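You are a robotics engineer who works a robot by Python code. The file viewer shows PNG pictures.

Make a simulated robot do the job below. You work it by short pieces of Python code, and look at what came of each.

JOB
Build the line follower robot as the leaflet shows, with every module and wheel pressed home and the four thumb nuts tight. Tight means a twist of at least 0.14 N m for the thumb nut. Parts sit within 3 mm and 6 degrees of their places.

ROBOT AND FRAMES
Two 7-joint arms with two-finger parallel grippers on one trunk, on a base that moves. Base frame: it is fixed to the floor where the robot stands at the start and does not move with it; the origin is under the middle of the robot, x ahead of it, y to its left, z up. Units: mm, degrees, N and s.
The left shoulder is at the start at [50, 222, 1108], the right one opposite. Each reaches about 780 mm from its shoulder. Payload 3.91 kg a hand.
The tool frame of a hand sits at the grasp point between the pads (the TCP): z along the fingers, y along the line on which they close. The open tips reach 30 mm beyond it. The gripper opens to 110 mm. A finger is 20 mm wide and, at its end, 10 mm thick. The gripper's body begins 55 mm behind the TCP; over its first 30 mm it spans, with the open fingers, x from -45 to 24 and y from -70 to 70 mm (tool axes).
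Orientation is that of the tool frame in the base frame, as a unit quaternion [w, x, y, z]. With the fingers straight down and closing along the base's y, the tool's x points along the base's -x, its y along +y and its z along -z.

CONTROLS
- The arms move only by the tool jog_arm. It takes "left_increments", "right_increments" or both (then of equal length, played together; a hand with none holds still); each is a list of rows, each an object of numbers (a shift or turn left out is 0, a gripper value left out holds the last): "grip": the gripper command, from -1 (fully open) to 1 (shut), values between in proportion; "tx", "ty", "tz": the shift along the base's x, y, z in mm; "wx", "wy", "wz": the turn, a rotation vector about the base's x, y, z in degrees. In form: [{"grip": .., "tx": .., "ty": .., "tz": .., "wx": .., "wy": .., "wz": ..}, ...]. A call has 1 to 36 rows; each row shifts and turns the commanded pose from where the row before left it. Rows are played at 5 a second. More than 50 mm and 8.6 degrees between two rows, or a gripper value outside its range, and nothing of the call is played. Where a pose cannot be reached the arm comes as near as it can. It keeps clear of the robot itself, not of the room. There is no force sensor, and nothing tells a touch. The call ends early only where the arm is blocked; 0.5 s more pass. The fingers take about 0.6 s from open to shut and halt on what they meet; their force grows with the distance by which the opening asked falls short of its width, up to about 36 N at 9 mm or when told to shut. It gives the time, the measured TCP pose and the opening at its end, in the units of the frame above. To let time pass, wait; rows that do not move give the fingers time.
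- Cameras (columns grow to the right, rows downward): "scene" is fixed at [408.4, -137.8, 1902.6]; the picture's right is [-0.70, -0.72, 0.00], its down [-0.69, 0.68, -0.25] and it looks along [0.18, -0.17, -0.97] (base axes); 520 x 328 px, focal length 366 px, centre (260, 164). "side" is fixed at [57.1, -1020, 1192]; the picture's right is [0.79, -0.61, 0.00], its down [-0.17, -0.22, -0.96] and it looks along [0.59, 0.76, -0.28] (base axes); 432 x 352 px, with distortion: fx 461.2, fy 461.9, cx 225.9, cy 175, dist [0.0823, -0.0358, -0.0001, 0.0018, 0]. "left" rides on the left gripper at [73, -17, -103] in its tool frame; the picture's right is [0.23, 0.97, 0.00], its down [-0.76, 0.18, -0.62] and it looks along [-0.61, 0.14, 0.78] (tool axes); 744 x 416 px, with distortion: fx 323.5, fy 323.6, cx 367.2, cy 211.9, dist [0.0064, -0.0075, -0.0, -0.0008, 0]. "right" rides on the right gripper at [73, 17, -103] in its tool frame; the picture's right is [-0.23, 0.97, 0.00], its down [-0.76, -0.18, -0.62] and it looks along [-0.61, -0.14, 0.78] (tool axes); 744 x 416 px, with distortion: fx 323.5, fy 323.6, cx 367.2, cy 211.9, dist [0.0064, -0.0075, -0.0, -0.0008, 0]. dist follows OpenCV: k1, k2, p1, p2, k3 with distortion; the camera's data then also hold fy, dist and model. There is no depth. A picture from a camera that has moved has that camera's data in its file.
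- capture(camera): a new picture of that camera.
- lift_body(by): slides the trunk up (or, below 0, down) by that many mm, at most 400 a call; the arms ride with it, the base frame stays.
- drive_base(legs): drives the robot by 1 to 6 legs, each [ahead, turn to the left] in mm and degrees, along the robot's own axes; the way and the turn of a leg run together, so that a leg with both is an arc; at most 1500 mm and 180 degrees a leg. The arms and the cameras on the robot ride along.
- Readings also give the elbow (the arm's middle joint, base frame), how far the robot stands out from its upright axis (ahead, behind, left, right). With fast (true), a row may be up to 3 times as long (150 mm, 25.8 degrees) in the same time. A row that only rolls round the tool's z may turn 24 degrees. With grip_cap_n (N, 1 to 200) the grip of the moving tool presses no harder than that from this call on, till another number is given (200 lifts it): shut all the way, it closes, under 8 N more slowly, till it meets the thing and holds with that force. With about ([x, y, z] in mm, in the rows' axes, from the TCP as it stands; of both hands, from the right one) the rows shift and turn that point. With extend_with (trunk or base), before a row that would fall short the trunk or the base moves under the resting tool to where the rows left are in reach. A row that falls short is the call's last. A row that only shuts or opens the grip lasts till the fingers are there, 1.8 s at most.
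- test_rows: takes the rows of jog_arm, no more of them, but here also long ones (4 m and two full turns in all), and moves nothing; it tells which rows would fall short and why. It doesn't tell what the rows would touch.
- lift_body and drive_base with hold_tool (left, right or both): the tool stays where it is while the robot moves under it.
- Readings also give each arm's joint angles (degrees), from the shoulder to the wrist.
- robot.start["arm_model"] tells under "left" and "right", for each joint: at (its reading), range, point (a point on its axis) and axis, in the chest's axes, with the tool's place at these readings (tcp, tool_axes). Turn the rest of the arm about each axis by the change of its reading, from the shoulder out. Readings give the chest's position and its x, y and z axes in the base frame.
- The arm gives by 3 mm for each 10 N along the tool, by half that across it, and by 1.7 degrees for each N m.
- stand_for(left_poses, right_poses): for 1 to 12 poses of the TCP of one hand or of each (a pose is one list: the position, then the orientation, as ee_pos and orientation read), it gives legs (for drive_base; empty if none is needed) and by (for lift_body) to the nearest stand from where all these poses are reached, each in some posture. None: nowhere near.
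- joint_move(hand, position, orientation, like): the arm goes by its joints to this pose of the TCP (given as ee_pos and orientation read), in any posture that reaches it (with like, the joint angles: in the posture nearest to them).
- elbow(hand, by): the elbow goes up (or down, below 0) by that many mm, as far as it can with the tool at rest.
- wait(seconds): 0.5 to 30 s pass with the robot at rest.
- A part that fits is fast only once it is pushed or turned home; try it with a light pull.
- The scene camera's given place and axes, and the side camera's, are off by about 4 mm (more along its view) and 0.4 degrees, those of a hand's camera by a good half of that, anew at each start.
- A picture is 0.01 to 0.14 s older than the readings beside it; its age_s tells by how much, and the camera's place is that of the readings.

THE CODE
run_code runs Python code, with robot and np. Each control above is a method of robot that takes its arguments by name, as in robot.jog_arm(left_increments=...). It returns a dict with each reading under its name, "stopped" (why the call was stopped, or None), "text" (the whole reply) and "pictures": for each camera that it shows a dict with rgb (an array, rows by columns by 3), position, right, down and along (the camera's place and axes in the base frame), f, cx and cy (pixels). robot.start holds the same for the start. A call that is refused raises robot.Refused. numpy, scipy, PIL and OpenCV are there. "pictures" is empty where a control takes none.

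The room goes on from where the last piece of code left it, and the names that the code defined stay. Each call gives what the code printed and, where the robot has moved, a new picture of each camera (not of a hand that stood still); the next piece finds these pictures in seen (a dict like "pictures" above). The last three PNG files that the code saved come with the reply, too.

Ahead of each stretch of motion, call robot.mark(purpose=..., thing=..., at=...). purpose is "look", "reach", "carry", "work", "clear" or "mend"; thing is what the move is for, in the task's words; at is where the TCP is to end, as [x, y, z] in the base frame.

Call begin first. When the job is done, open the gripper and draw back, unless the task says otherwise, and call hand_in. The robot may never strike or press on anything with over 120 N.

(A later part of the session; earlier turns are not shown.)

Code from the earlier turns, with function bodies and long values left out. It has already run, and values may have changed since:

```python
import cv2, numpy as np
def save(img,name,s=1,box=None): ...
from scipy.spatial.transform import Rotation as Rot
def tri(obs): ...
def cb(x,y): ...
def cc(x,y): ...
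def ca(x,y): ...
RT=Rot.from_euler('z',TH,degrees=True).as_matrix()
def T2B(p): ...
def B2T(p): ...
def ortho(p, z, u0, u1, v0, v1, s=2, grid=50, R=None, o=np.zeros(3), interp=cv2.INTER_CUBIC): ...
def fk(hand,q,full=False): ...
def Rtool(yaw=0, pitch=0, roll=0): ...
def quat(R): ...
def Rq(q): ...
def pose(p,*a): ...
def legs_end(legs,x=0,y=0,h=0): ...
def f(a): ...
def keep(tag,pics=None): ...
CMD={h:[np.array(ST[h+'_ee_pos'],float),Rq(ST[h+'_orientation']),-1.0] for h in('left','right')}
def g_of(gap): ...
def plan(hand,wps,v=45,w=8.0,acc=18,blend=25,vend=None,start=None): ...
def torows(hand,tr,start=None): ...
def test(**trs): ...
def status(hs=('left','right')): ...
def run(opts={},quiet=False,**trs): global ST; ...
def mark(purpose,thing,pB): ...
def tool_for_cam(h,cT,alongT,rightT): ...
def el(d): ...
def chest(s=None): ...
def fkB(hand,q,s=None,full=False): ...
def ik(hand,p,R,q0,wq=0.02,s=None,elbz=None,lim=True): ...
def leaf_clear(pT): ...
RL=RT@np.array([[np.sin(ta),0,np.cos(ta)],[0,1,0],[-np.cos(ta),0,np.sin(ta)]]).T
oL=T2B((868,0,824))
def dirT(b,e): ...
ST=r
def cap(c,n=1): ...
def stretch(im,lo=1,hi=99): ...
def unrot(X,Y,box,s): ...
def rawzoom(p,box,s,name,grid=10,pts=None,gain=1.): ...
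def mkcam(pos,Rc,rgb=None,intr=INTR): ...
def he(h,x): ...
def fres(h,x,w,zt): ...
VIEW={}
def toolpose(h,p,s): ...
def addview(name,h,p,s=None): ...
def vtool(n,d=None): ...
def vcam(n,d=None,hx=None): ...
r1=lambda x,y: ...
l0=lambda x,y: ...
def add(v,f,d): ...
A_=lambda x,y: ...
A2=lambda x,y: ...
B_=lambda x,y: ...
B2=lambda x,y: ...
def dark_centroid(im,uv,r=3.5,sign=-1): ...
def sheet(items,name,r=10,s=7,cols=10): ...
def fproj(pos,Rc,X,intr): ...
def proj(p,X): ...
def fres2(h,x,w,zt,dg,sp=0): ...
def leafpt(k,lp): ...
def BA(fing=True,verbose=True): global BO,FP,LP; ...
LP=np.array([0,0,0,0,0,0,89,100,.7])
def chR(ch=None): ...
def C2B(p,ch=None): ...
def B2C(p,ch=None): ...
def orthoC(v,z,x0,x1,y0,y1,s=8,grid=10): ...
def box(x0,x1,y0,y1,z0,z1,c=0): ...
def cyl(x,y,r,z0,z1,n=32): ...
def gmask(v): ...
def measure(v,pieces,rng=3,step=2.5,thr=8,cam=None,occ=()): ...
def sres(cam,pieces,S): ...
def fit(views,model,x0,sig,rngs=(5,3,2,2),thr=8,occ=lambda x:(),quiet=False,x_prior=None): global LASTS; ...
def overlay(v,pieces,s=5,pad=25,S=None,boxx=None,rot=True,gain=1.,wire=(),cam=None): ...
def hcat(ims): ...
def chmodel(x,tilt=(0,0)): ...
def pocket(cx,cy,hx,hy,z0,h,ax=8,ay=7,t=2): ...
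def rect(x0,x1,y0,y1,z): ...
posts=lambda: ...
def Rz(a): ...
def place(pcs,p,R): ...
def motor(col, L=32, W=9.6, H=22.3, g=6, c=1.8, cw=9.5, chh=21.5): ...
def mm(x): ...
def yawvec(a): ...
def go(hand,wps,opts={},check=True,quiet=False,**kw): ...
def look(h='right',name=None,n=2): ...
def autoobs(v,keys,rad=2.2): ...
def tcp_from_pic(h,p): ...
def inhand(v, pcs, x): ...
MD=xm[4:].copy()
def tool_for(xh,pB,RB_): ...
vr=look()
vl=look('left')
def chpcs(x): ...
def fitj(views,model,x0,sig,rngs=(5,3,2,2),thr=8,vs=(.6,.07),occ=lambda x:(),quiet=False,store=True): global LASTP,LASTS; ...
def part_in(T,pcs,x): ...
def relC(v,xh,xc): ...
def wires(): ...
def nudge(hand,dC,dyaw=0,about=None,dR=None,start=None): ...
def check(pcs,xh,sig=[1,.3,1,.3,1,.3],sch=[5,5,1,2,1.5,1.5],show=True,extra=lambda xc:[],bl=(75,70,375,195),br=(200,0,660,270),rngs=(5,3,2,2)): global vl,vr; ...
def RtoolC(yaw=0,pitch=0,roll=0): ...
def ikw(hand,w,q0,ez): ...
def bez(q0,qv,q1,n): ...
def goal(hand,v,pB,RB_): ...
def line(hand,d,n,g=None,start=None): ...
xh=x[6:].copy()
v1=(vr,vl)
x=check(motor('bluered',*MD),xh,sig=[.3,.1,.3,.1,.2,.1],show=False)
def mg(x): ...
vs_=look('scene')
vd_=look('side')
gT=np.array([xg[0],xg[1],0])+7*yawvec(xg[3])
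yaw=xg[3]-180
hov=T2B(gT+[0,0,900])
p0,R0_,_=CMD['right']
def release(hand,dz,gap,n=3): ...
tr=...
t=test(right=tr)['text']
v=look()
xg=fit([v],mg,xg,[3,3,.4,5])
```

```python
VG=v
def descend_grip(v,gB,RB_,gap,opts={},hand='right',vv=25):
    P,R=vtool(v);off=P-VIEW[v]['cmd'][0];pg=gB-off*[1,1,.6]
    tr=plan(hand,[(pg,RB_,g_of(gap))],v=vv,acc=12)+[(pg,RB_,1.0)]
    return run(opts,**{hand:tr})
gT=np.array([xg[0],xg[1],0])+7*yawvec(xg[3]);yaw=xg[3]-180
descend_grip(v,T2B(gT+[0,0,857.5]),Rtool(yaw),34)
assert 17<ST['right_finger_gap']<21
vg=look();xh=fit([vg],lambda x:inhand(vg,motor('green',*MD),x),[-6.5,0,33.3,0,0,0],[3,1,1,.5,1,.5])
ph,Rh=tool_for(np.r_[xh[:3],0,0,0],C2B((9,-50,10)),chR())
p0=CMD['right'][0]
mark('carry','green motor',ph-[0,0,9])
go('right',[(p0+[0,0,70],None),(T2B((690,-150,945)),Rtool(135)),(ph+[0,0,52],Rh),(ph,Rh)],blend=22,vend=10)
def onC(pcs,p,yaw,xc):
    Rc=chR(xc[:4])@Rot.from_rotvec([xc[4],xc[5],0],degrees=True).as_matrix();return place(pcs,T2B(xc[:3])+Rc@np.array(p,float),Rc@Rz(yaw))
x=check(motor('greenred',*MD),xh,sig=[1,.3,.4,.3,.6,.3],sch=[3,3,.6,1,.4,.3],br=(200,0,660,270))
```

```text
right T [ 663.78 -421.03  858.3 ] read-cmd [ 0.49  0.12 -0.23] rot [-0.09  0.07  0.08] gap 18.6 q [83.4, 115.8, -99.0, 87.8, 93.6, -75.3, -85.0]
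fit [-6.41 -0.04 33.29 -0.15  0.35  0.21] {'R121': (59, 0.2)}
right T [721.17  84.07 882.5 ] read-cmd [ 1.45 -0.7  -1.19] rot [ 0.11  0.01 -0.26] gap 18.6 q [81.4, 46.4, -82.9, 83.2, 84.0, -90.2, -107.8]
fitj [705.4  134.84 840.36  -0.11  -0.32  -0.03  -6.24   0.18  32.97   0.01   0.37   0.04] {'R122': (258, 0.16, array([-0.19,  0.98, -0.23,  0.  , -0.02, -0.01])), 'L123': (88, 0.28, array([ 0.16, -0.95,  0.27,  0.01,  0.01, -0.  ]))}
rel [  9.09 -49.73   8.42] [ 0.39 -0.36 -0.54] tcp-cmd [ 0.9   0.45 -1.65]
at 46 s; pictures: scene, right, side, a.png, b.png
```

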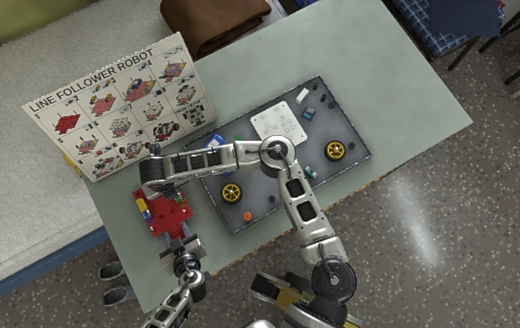

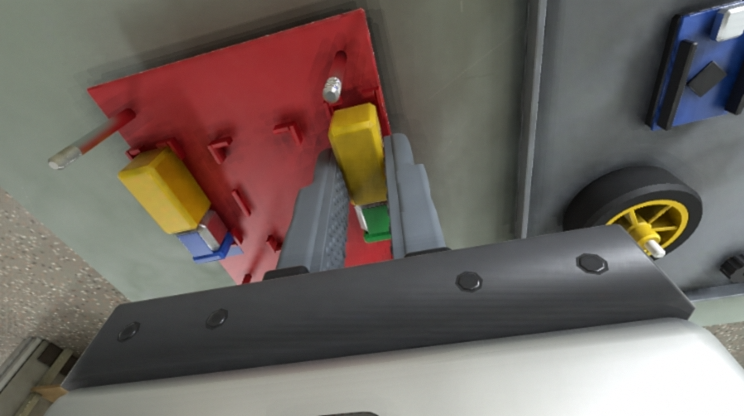

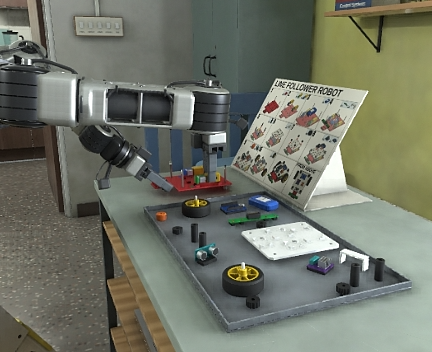

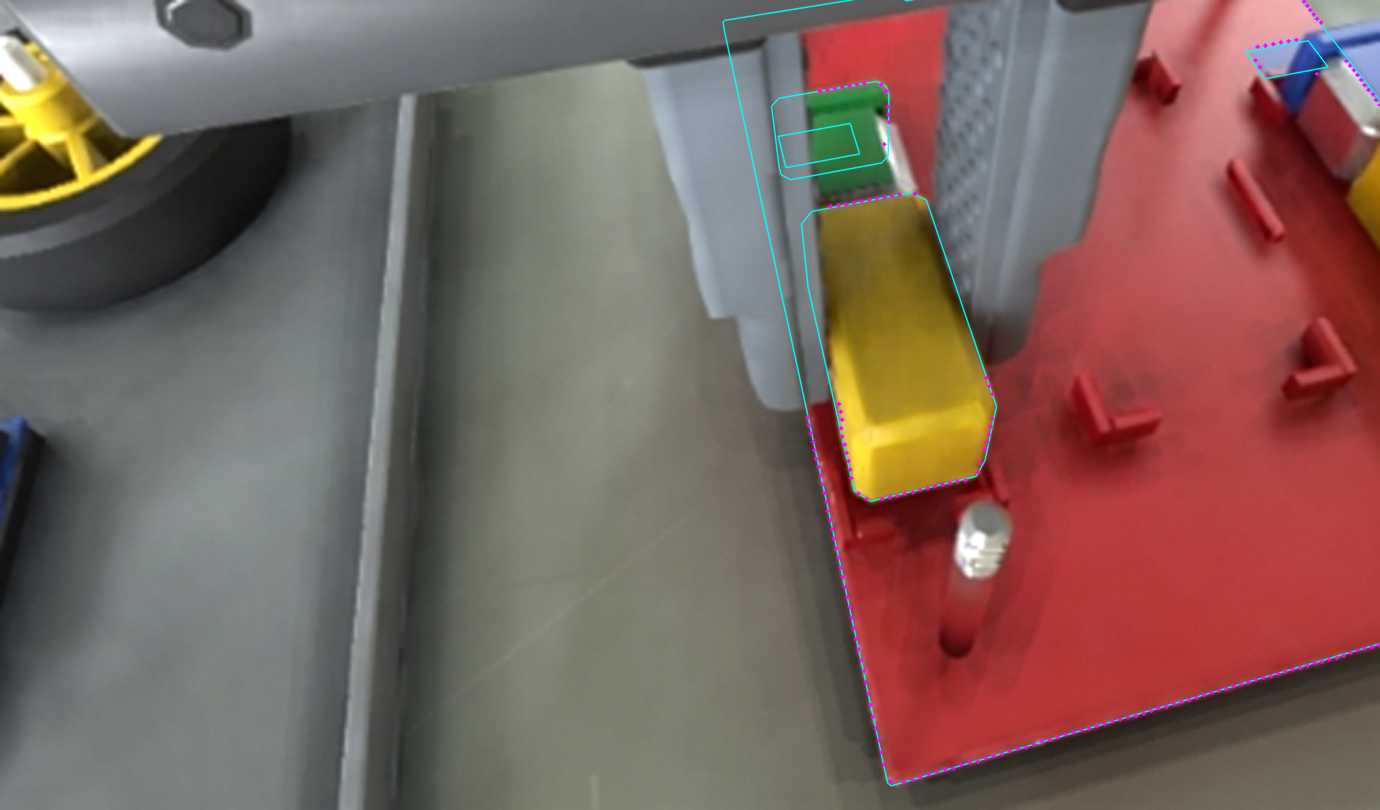

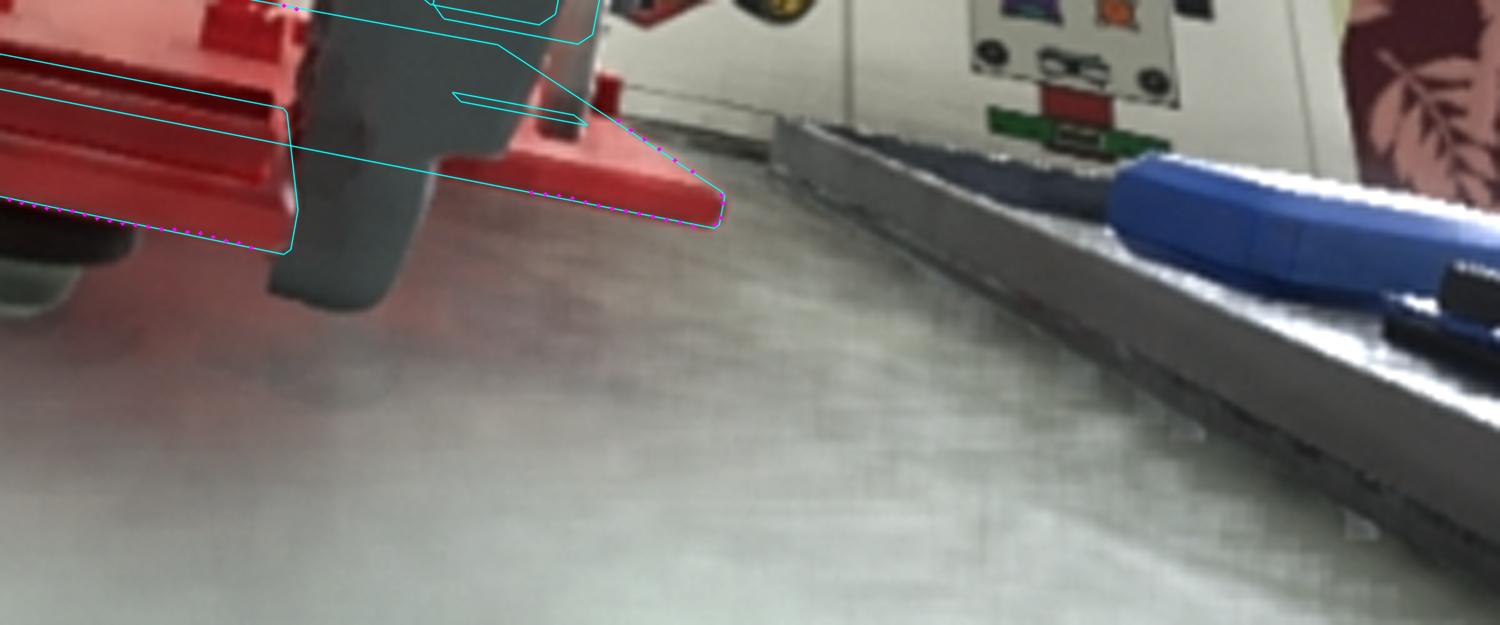

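```python
xh=x[6:].copy()
def press(dC,dyaw,zc,over,dR=None,lead=3.0):
    """correct by dC/dyaw while coming down, touch after zc mm, then press 'over' mm more"""
    p,R,g=CMD['right'];p1,R1_=nudge('right',(dC[0],dC[1],-min(lead,zc-3)),dyaw,dR=dR,about=p+[0,0,-33]);z1=p[2]-zc
    tr=[(p1,R1_,g)];n=max(2,int(np.ceil((p1[2]-z1)/2.2)))
    tr+=line('right',(0,0,z1-p1[2]),n,start=tr[-1])
    if over: tr+=line('right',(0,0,-over),max(1,int(np.ceil(over/3))),start=tr[-1])
    return run(right=tr)
mark('work','green motor',CMD['right'][0]+[0,0,-7])
press((0,-.45),.5,7.2,8.5,lead=2)
x=check(motor('greenred',*MD),xh,sig=[.3,.1,.3,.1,.2,.1],sch=[3,3,.6,1,1,.5],show=False)
```

```text
right T [720.35  83.65 873.2 ] read-cmd [ 0.63 -0.67  5.21] rot [ 0.24 -0.08  0.05] gap 18.6 q [80.4, 46.4, -82.9, 82.9, 83.5, -89.2, -108.9]
fitj [705.11 134.49 840.08  -0.13   0.1    0.02  -6.38   0.15  33.02   0.02   0.4   -0.02] {'R124': (259, 0.06, array([ 0.08,  1.18,  0.14,  0.01, -0.03, -0.02])), 'L125': (88, 0.24, array([-0.1 , -1.11,  0.17, -0.01,  0.03, -0.  ]))}
rel [  8.98 -49.99   1.15] [ 0.11 -0.53  0.4 ] tcp-cmd [0.57 0.23 6.18]
at 48 s; pictures: scene, right, side
```

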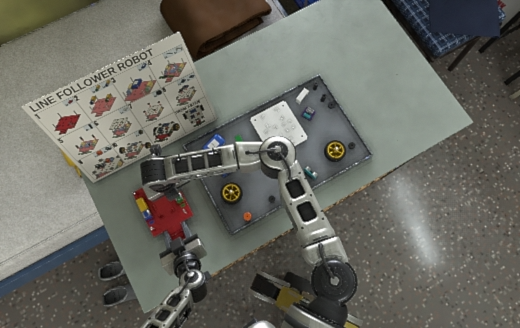

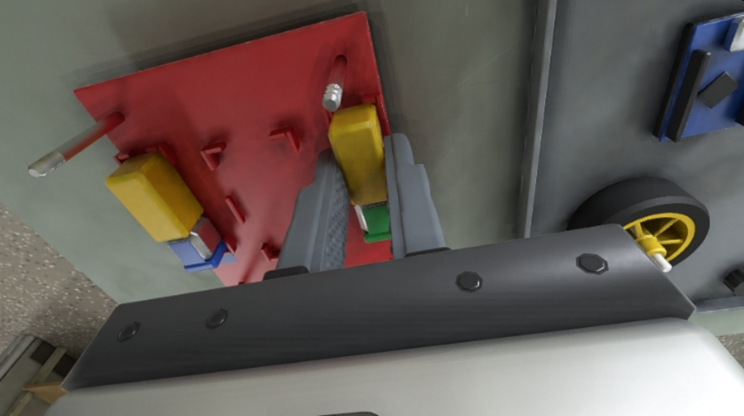

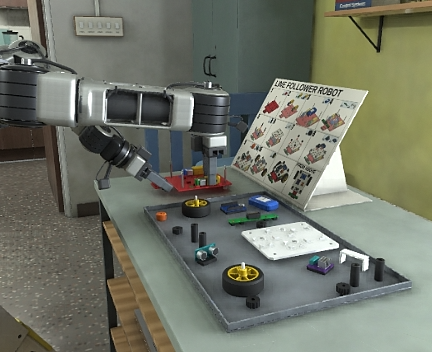

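```python
run(right=line('right',(0,0,10.2),3))
x=check(motor('greenred',*MD),xh,sig=[.3,.1,.3,.1,.2,.1],sch=[3,3,.6,1,1,.5],show=False)
CH=np.array([705.0,134.6,840.3,-0.2])
def battery(L=34,W=18.3,H=18,cv=5,ct=3.5,cb=2,col='blue'):
    V=[]
    for z,i in((0,cb),(cb,0),(H-ct,0),(H,ct)):
        for sx in(-1,1):
            for sy in(-1,1): V+=[(sx*(L-i),sy*(W-cv-i*.41),z),(sx*(L-cv-i*.41),sy*(W-i),z)]
    return [(np.array(V,float),col)]
def mb(x): return place(battery(*x[4:]),T2B(x[:3]),RT@Rz(x[3]))
vs_=look('scene');vd_=look('side')
vv=['R1','LC','L1','L103',vd_]
xb=fit(vv,mb,[791,-78,823,-70,34,18.3,18,5,3.5,2],[3,3,.7,5,2,2,3,2,2,1])
save(hcat([overlay(v,mb(xb),s=7,pad=10,S=LASTS[v]) for v in('R1','LC','L1')]),'c.png')
```

```text
right T [720.96  84.12 875.4 ] read-cmd [ 1.23 -0.21 -2.79] rot [-0.3  -0.39  0.05] gap 18.6 q [80.7, 46.4, -82.9, 83.3, 83.3, -89.8, -108.5]
fitj [705.05 134.13 840.99  -0.16  -0.39  -0.17  -6.36   0.17  33.01   0.02   0.41  -0.02] {'R126': (255, 0.07, array([-0.24,  1.07, -0.12,  0.  , -0.02, -0.01])), 'L127': (88, 0.26, array([ 0.23, -0.98, -0.44,  0.  ,  0.04, -0.  ]))}
rel [  9.01 -50.04   1.27] [ 0.12 -0.54  0.42] tcp-cmd [ 0.38  0.12 -2.52]
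fit [789.41 -78.07 824.44 -72.17  33.92  18.06  19.16   4.45   4.93   2.67] {'R1': (42, 0.18), 'LC': (23, 0.24), 'L1': (57, 0.11), 'L103': (23, 0.21), 'D129': (19, 0.23)}
at 49 s; pictures: scene, side, c.png
```

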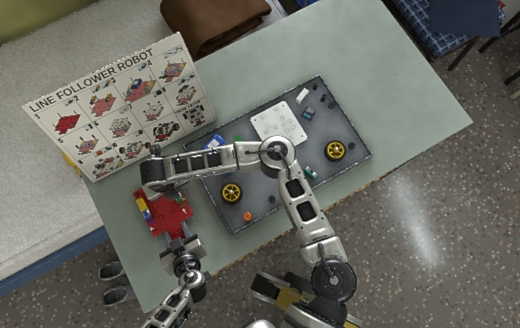

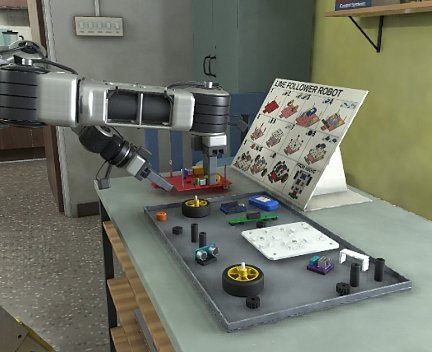

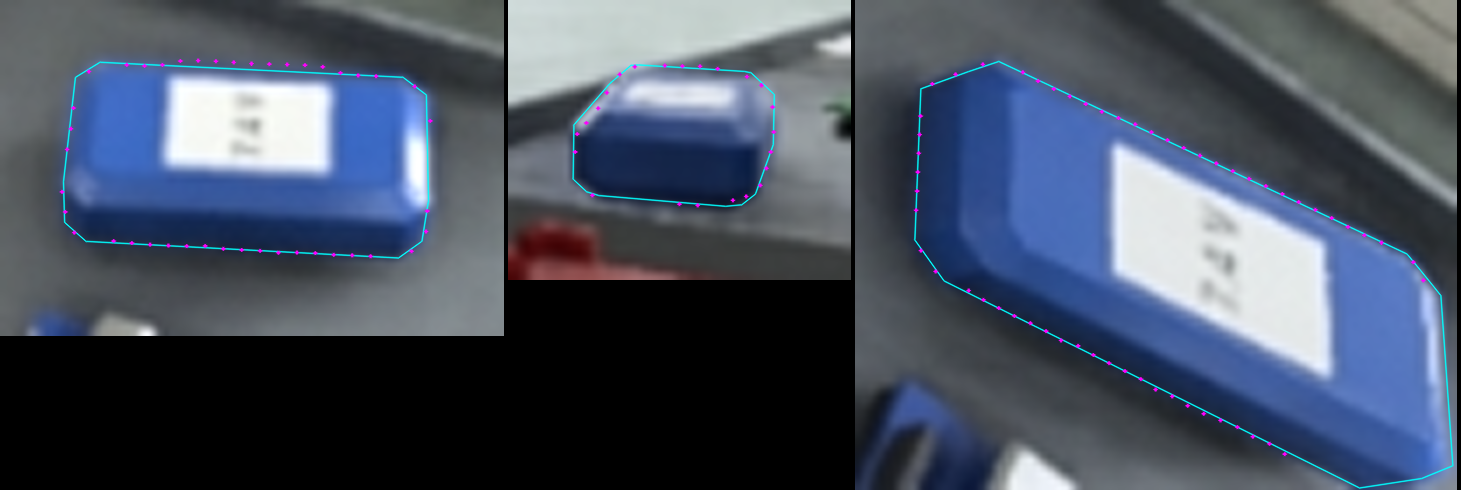

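```python
yaw=xb[3]+180;gT=np.array([xb[0],xb[1],0]);hov=T2B(gT+[0,0,897]);p0=CMD['right'][0]
tr=release('right',-1.8,30,2)
tr+=plan('right',[(p0+[0,0,55],None,None),(hov+[0,0,33],Rtool(yaw),g_of(52)),(hov,Rtool(yaw))],start=tr[-1],blend=25)
t=test(right=tr)['text'];print(t,len(tr));assert 'every row' in t
mark('reach','battery',T2B(gT+[0,0,859]))
run(right=tr)
v=look()
xb=fit([v]+vv,mb,[789.4,-78.1,823.3,-72.2,34,18.1,20,4.5,4.5,4.5],[3,3,.5,5,2,2,3,2,2,1])
save(overlay(v,mb(xb),s=5,pad=40,S=LASTS[v]),'a.png')
```

```text
every row is in reach 16
right T [791.43 -77.7  895.6 ] read-cmd [ 2.02  0.37 -1.4 ] rot [ 0.    0.   -0.05] gap 51.8 q [78.5, 65.7, -77.4, 78.8, 85.0, -91.1, -60.1]
fit [790.56 -78.16 824.   -72.29  34.21  18.79  20.19   4.41   7.4    2.74] {'R130': (134, 0.04), 'R1': (44, 0.18), 'LC': (18, 0.26), 'L1': (57, 0.25), 'L103': (19, 0.08), 'D129': (18, 0.49)}
at 53 s; pictures: scene, right, side, a.png
```

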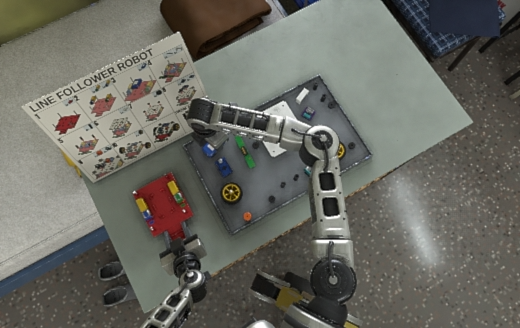

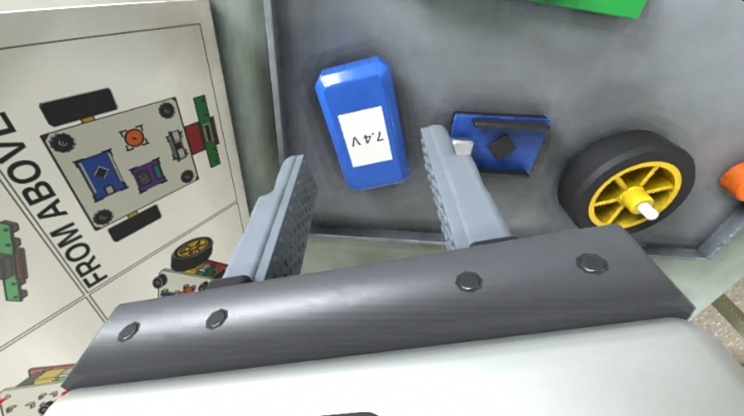

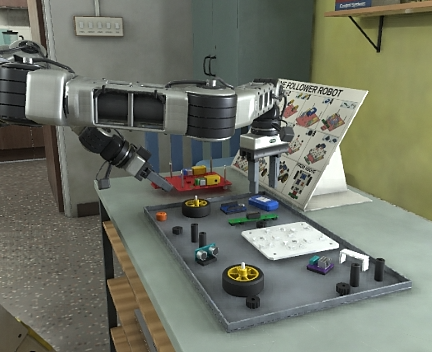

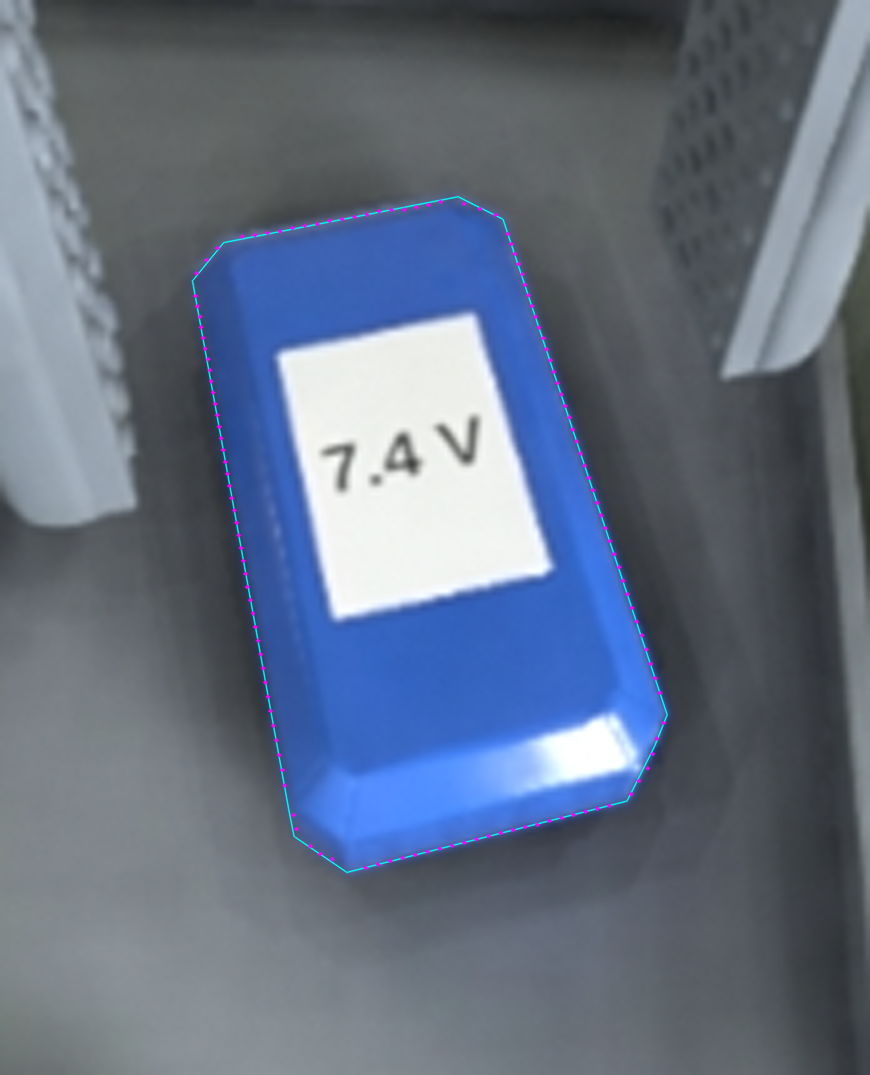

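```python
VLEAF=v
def bat2(L,W,H,c,lx,ly,col='blue'): return battery(L,W,H,c,c,c,col)+[(box(-lx,lx,-ly,ly,H,H+.05),'white')]
def mb2(x): return place(bat2(*x[4:]),T2B(x[:3]),RT@Rz(x[3]))
xb=fit([v,'R1','L1','LC'],mb2,[790.5,-78.1,823,-72.2,34,18.3,19.5,4.5,15.5,11.5],[3,3,.5,5,2,2,3,2,2,2]);BD=xb[4:].copy()
gT=np.array([xb[0],xb[1],0]);yaw=xb[3]+180
descend_grip(v,T2B(gT+[0,0,859]),Rtool(yaw),48)
assert 33<ST['right_finger_gap']<39
vg=look();xh=fit([vg],lambda x:inhand(vg,bat2(*BD),x),[0,0,36,0,0,0],[3,1,1.5,.5,1,.5])
ph,Rh=tool_for(np.r_[xh[:3],0,0,0],C2B((1.3,0,9)),chR())
p0=CMD['right'][0]
mark('carry','battery',ph-[0,0,9])
go('right',[(p0+[0,0,75],None),(ph+[0,0,52],Rh),(ph,Rh)],blend=25,vend=10)
def check(pcs,xh,sig=[1,.3,.6,.3,.6,.3],sch=[3,3,.6,1,.4,.3],show=True,extra=lambda xc:[],bl=(200,120,540,280),br=(130,0,620,280),rngs=(4,3,2,2),left=True):
    global vr,vl
    vr=look();vl=look('left')
    x=fitj([vr,vl] if left else [vr],lambda x,T:chpcs(x[:6])+extra(x[:6])+part_in(T[vr],pcs,x[6:]),np.r_[CH,0,0,xh],list(sch)+list(sig),rngs=rngs)
    print('rel',*relC(vr,x[6:],x[:6]),'tcp-cmd',B2T(vtool(vr)[0]-CMD['right'][0]))
    if show:
        save(overlay(vr,LASTP[vr],s=3,boxx=br,gain=1.3,S=LASTS[vr]),'a.png');save(overlay(vl,LASTP[vl if left else vr],s=4,boxx=bl,gain=1.3,S=LASTS.get(vl)),'b.png')
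    return x
motorsC=lambda xc:onC(motor('bluered',*MD),(9,50,1.2),0,xc)+onC(motor('greenred',*MD),(9,-50,1.2),0,xc)
x=check(bat2(*BD,col='bluered'),xh,extra=motorsC)
```

```text
fit [790.51 -78.06 822.07 -72.29  34.28  18.79  19.36   4.62  15.26  11.25] {'R130': (197, 0.07), 'R1': (65, 0.18), 'L1': (90, 0.33), 'LC': (29, 0.65)}
right T [790.03 -78.68 859.3 ] read-cmd [ 0.69 -1.02 -0.35] rot [ 0.    0.   -0.09] gap 36.2 q [76.2, 65.1, -81.0, 77.6, 85.2, -85.3, -60.3]
fit [-0.21 -0.01 36.56 -0.15  0.38 -0.15] {'R131': (169, 0.09)}
right T [707.02 135.25 885.  ] read-cmd [ 0.51  0.67 -0.86] rot [-0.03  0.23  0.2 ] gap 36.2 q [83.1, 38.0, -83.4, 77.9, 84.3, -91.3, -105.1]
fitj [705.07 134.62 840.04  -0.24  -0.17   0.02  -0.18   0.15  36.12  -0.26   0.05  -0.15] {'R132': (414, 0.21, array([ 0.01,  0.1 ,  0.01,  0.  ,  0.  , -0.01])), 'L133': (132, 0.24, array([-0.01, -0.1 ,  0.24,  0.  , -0.01,  0.01]))}
rel [2.31 0.24 8.94] [-0.18  0.1   0.33] tcp-cmd [ 1.15  0.5  -0.76]
at 58 s; pictures: scene, right, side, a.png, b.png
```

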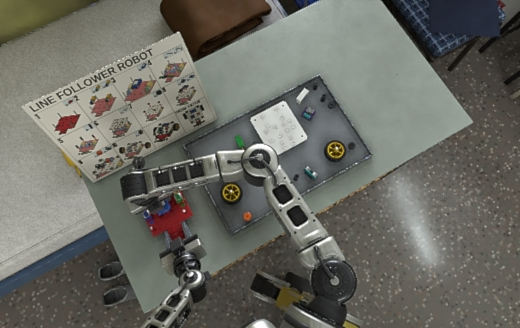

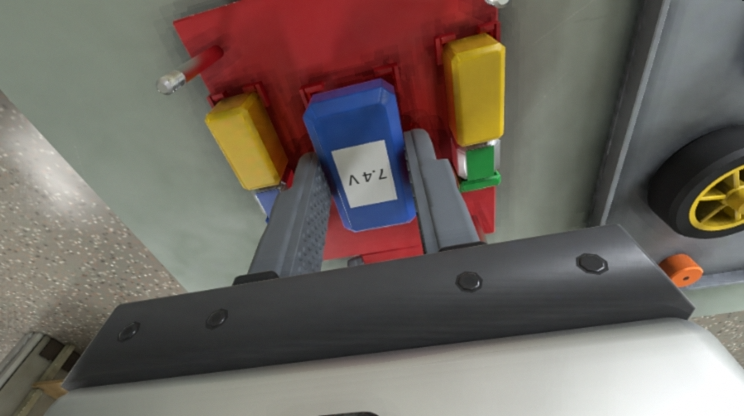

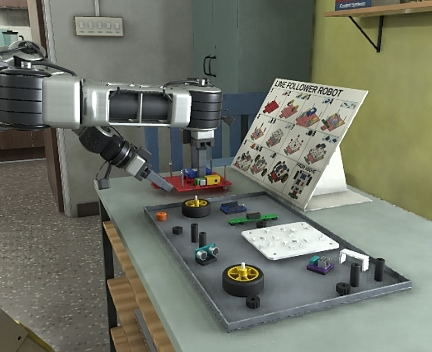

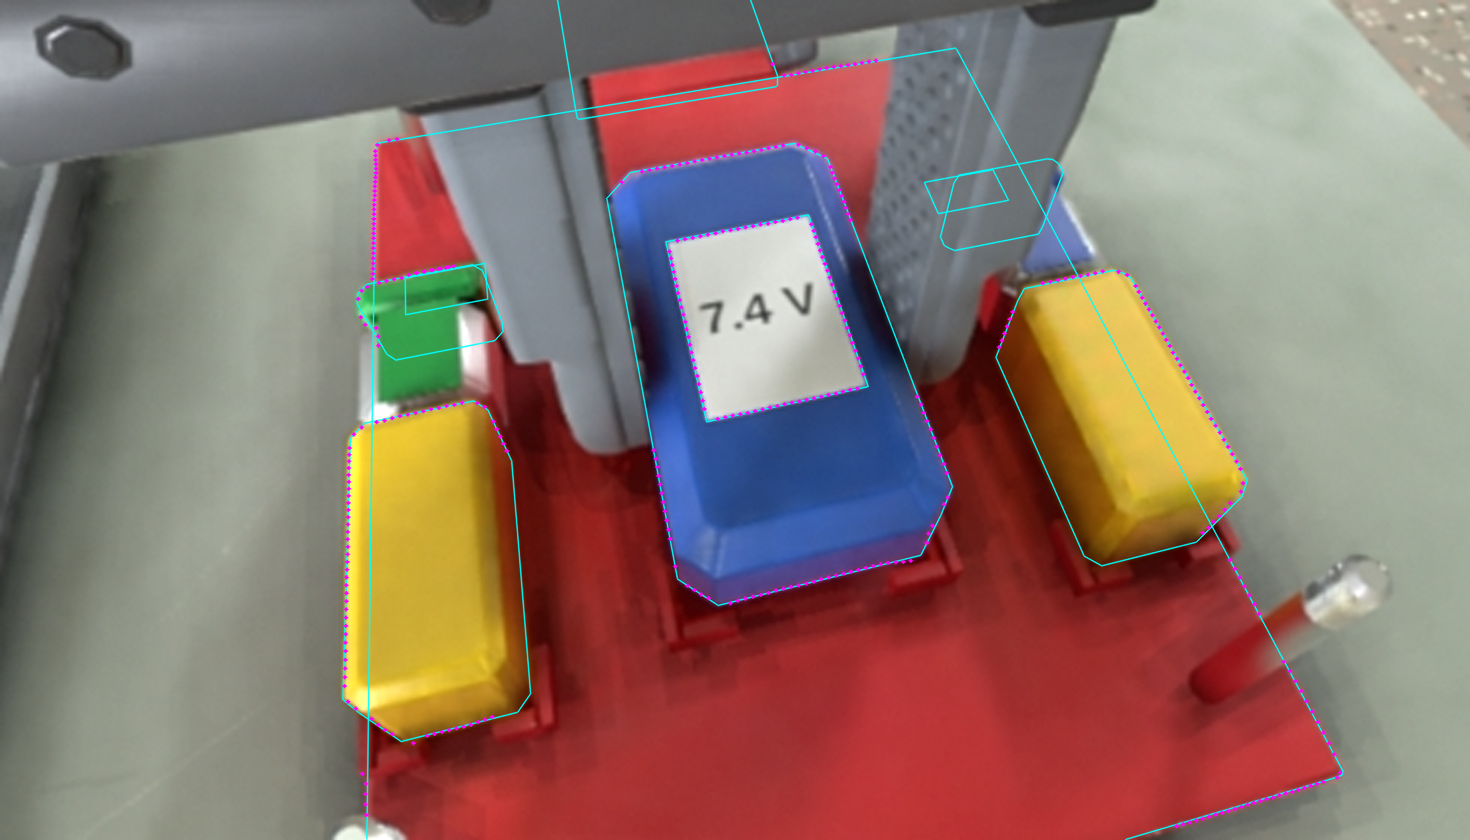

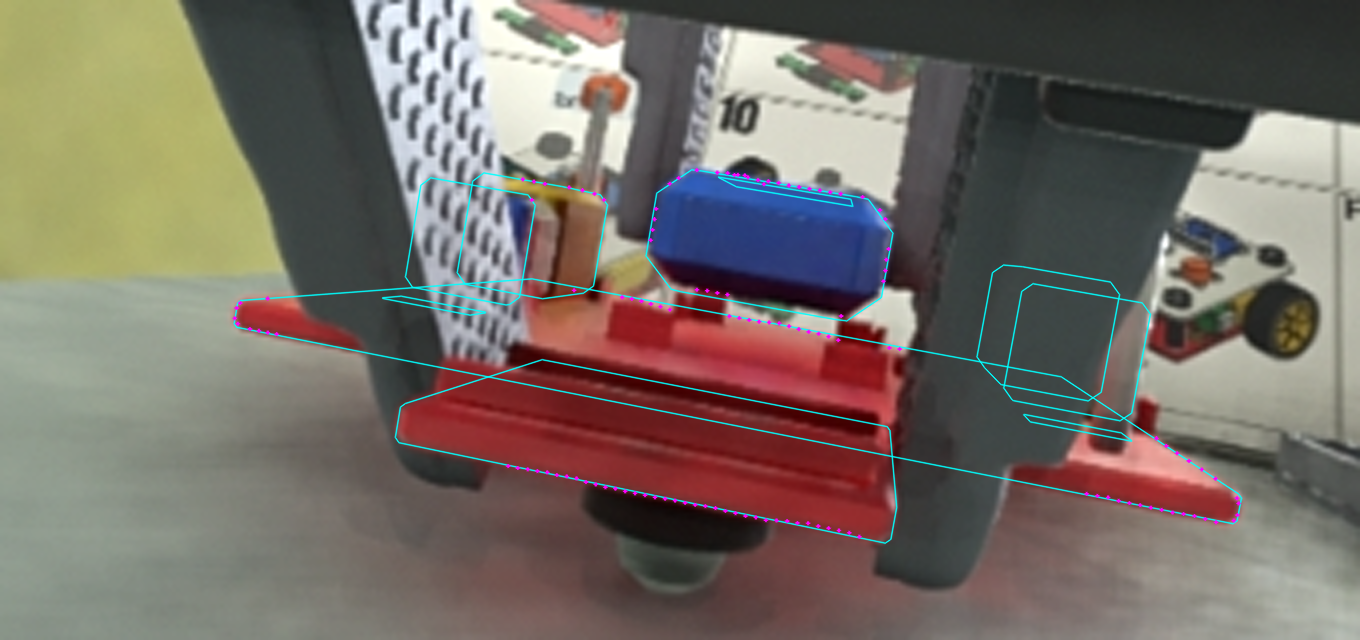

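```python
xh=x[6:].copy()
mark('work','battery',CMD['right'][0]+[0,0,-9])
press((-.9,-.3),-.2,8.9,8.5,lead=2.5)
TIGHT=dict(sig=[.3,.1,.3,.1,.2,.1],sch=[3,3,.6,1,1,.5])
x=check(bat2(*BD,col='bluered'),xh,extra=motorsC,**TIGHT)
```

```text
right T [705.68 133.66 876.2 ] read-cmd [ 0.07 -0.62  7.74] rot [0.   0.   0.28] gap 36.2 q [81.9, 38.0, -83.5, 78.1, 83.6, -90.2, -104.9]
fitj [705.2  134.13 840.25  -0.24  -0.05  -0.08  -0.31   0.13  36.37  -0.27   0.06  -0.12] {'R134': (399, 0.17, array([ 0.36,  0.44, -0.2 ,  0.03,  0.03, -0.02])), 'L135': (134, 0.23, array([-0.36, -0.42,  0.25, -0.03, -0.03,  0.  ]))}
rel [ 0.69 -0.29 -0.61] [-0.18  0.07  0.21] tcp-cmd [ 0.62 -0.35  7.55]
at 59 s; pictures: scene, right, side, a.png, b.png
```

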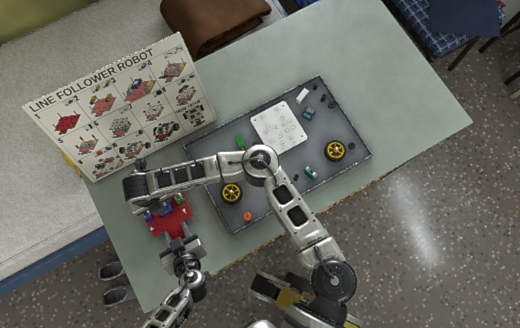

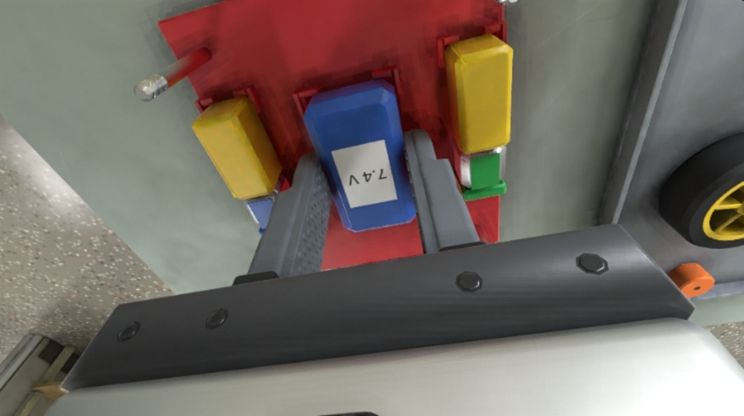

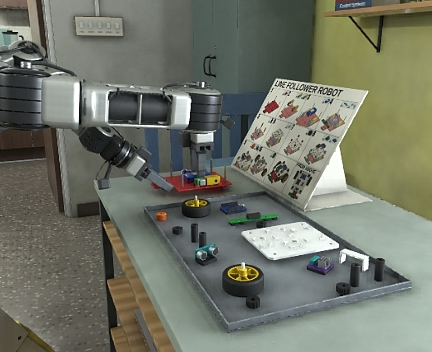

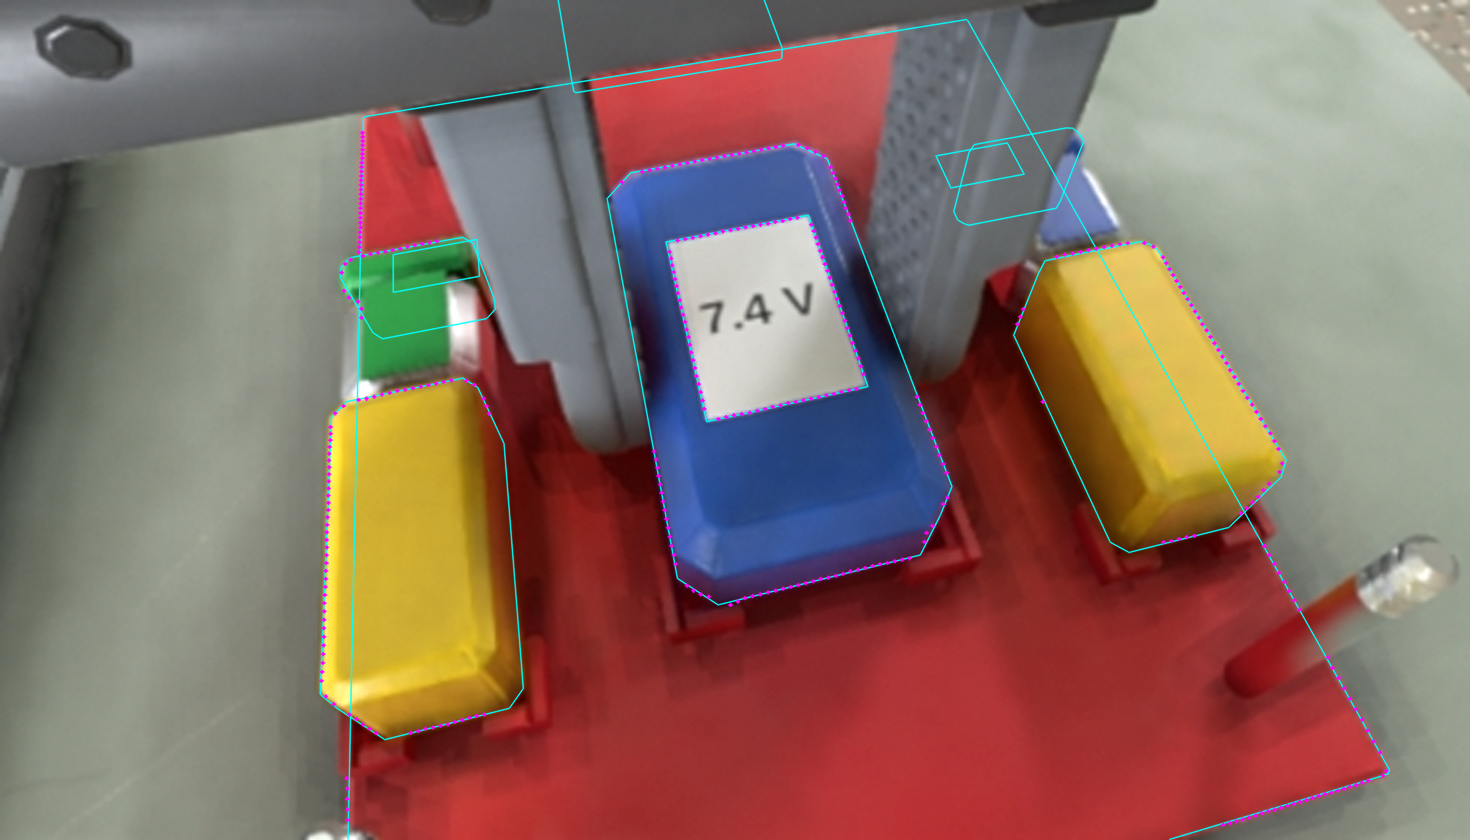

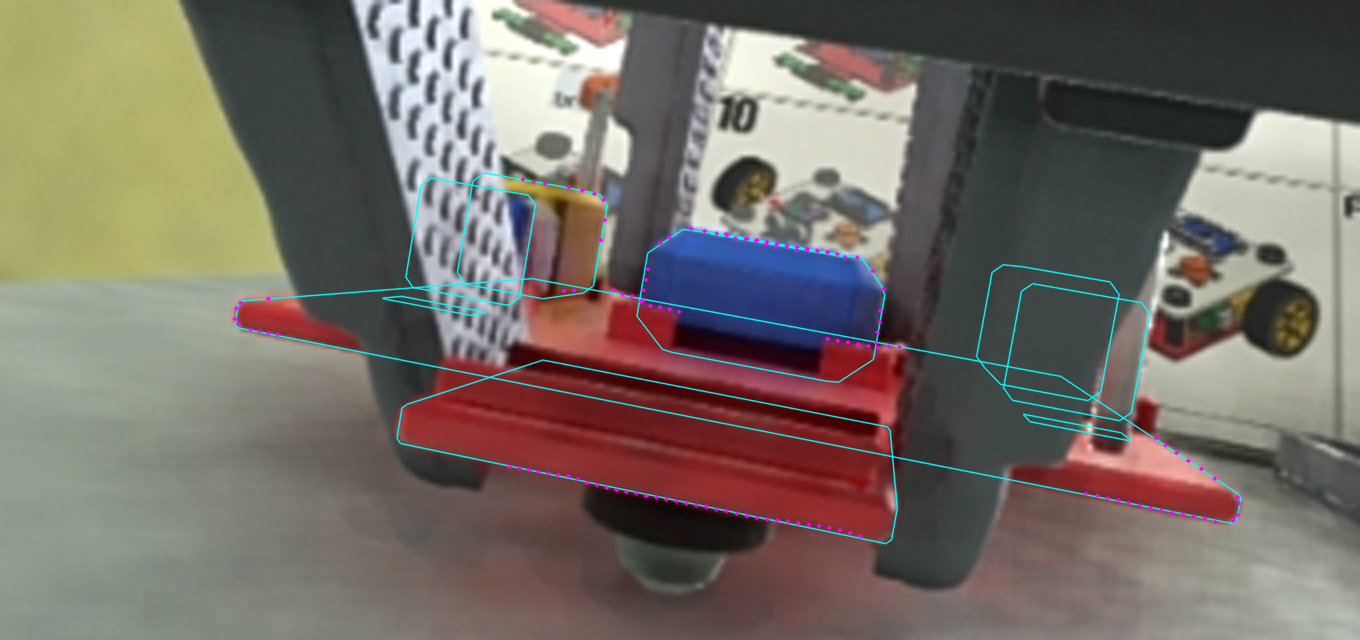

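```python
xh=x[6:].copy()
run(right=line('right',(0,0,10.3),3))
x=check(bat2(*BD,col='bluered'),xh,extra=motorsC,show=False,**TIGHT)
a=np.rot90(VIEW['R120']['rgb'][155:255,115:230],2);b=np.rot90(VIEW['R1']['rgb'][140:185,40:115],2);c=VIEW[vd_]['rgb'][240:280,330:380]
save(hcat([cv2.resize(a,None,fx=7,fy=7,interpolation=cv2.INTER_CUBIC),cv2.resize(b,None,fx=8,fy=8,interpolation=cv2.INTER_CUBIC),cv2.resize(c,None,fx=9,fy=9,interpolation=cv2.INTER_CUBIC)]),'a.png')
save(ortho(vcam(VLEAF),0,0,100,-125,-15,s=13,grid=0,R=Rot.from_rotvec(LP[3:6],degrees=True).as_matrix()@RL,o=oL+LP[:3],interp=cv2.INTER_LANCZOS4),'b.png')
save(hcat([cv2.resize(np.rot90(VIEW['R1']['rgb'][130:225,280:345],2),None,fx=8,fy=8,interpolation=cv2.INTER_CUBIC),cv2.resize(np.rot90(VIEW['RC']['rgb'][195:300,50:150],2),None,fx=7,fy=7,interpolation=cv2.INTER_CUBIC)]),'c.png')
```

```text
right T [705.74 132.64 878.7 ] read-cmd [ 0.13 -1.64 -0.06] rot [0.09 0.24 0.28] gap 36.2 q [82.2, 38.1, -83.2, 78.2, 83.9, -90.7, -104.9]
fitj [705.45 133.84 840.36  -0.25  -0.23  -0.19  -0.19   0.15  36.14  -0.27   0.08  -0.11] {'R136': (410, 0.19, array([ 0.27,  0.52, -0.13,  0.01,  0.07, -0.02])), 'L137': (161, 0.27, array([-0.28, -0.48,  0.07, -0.01, -0.07,  0.01]))}
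rel [ 0.81 -0.34  2.08] [0.04 0.41 0.19] tcp-cmd [ 1.01 -0.67 -0.19]
at 60 s; pictures: scene, side, a.png, b.png, c.png
```

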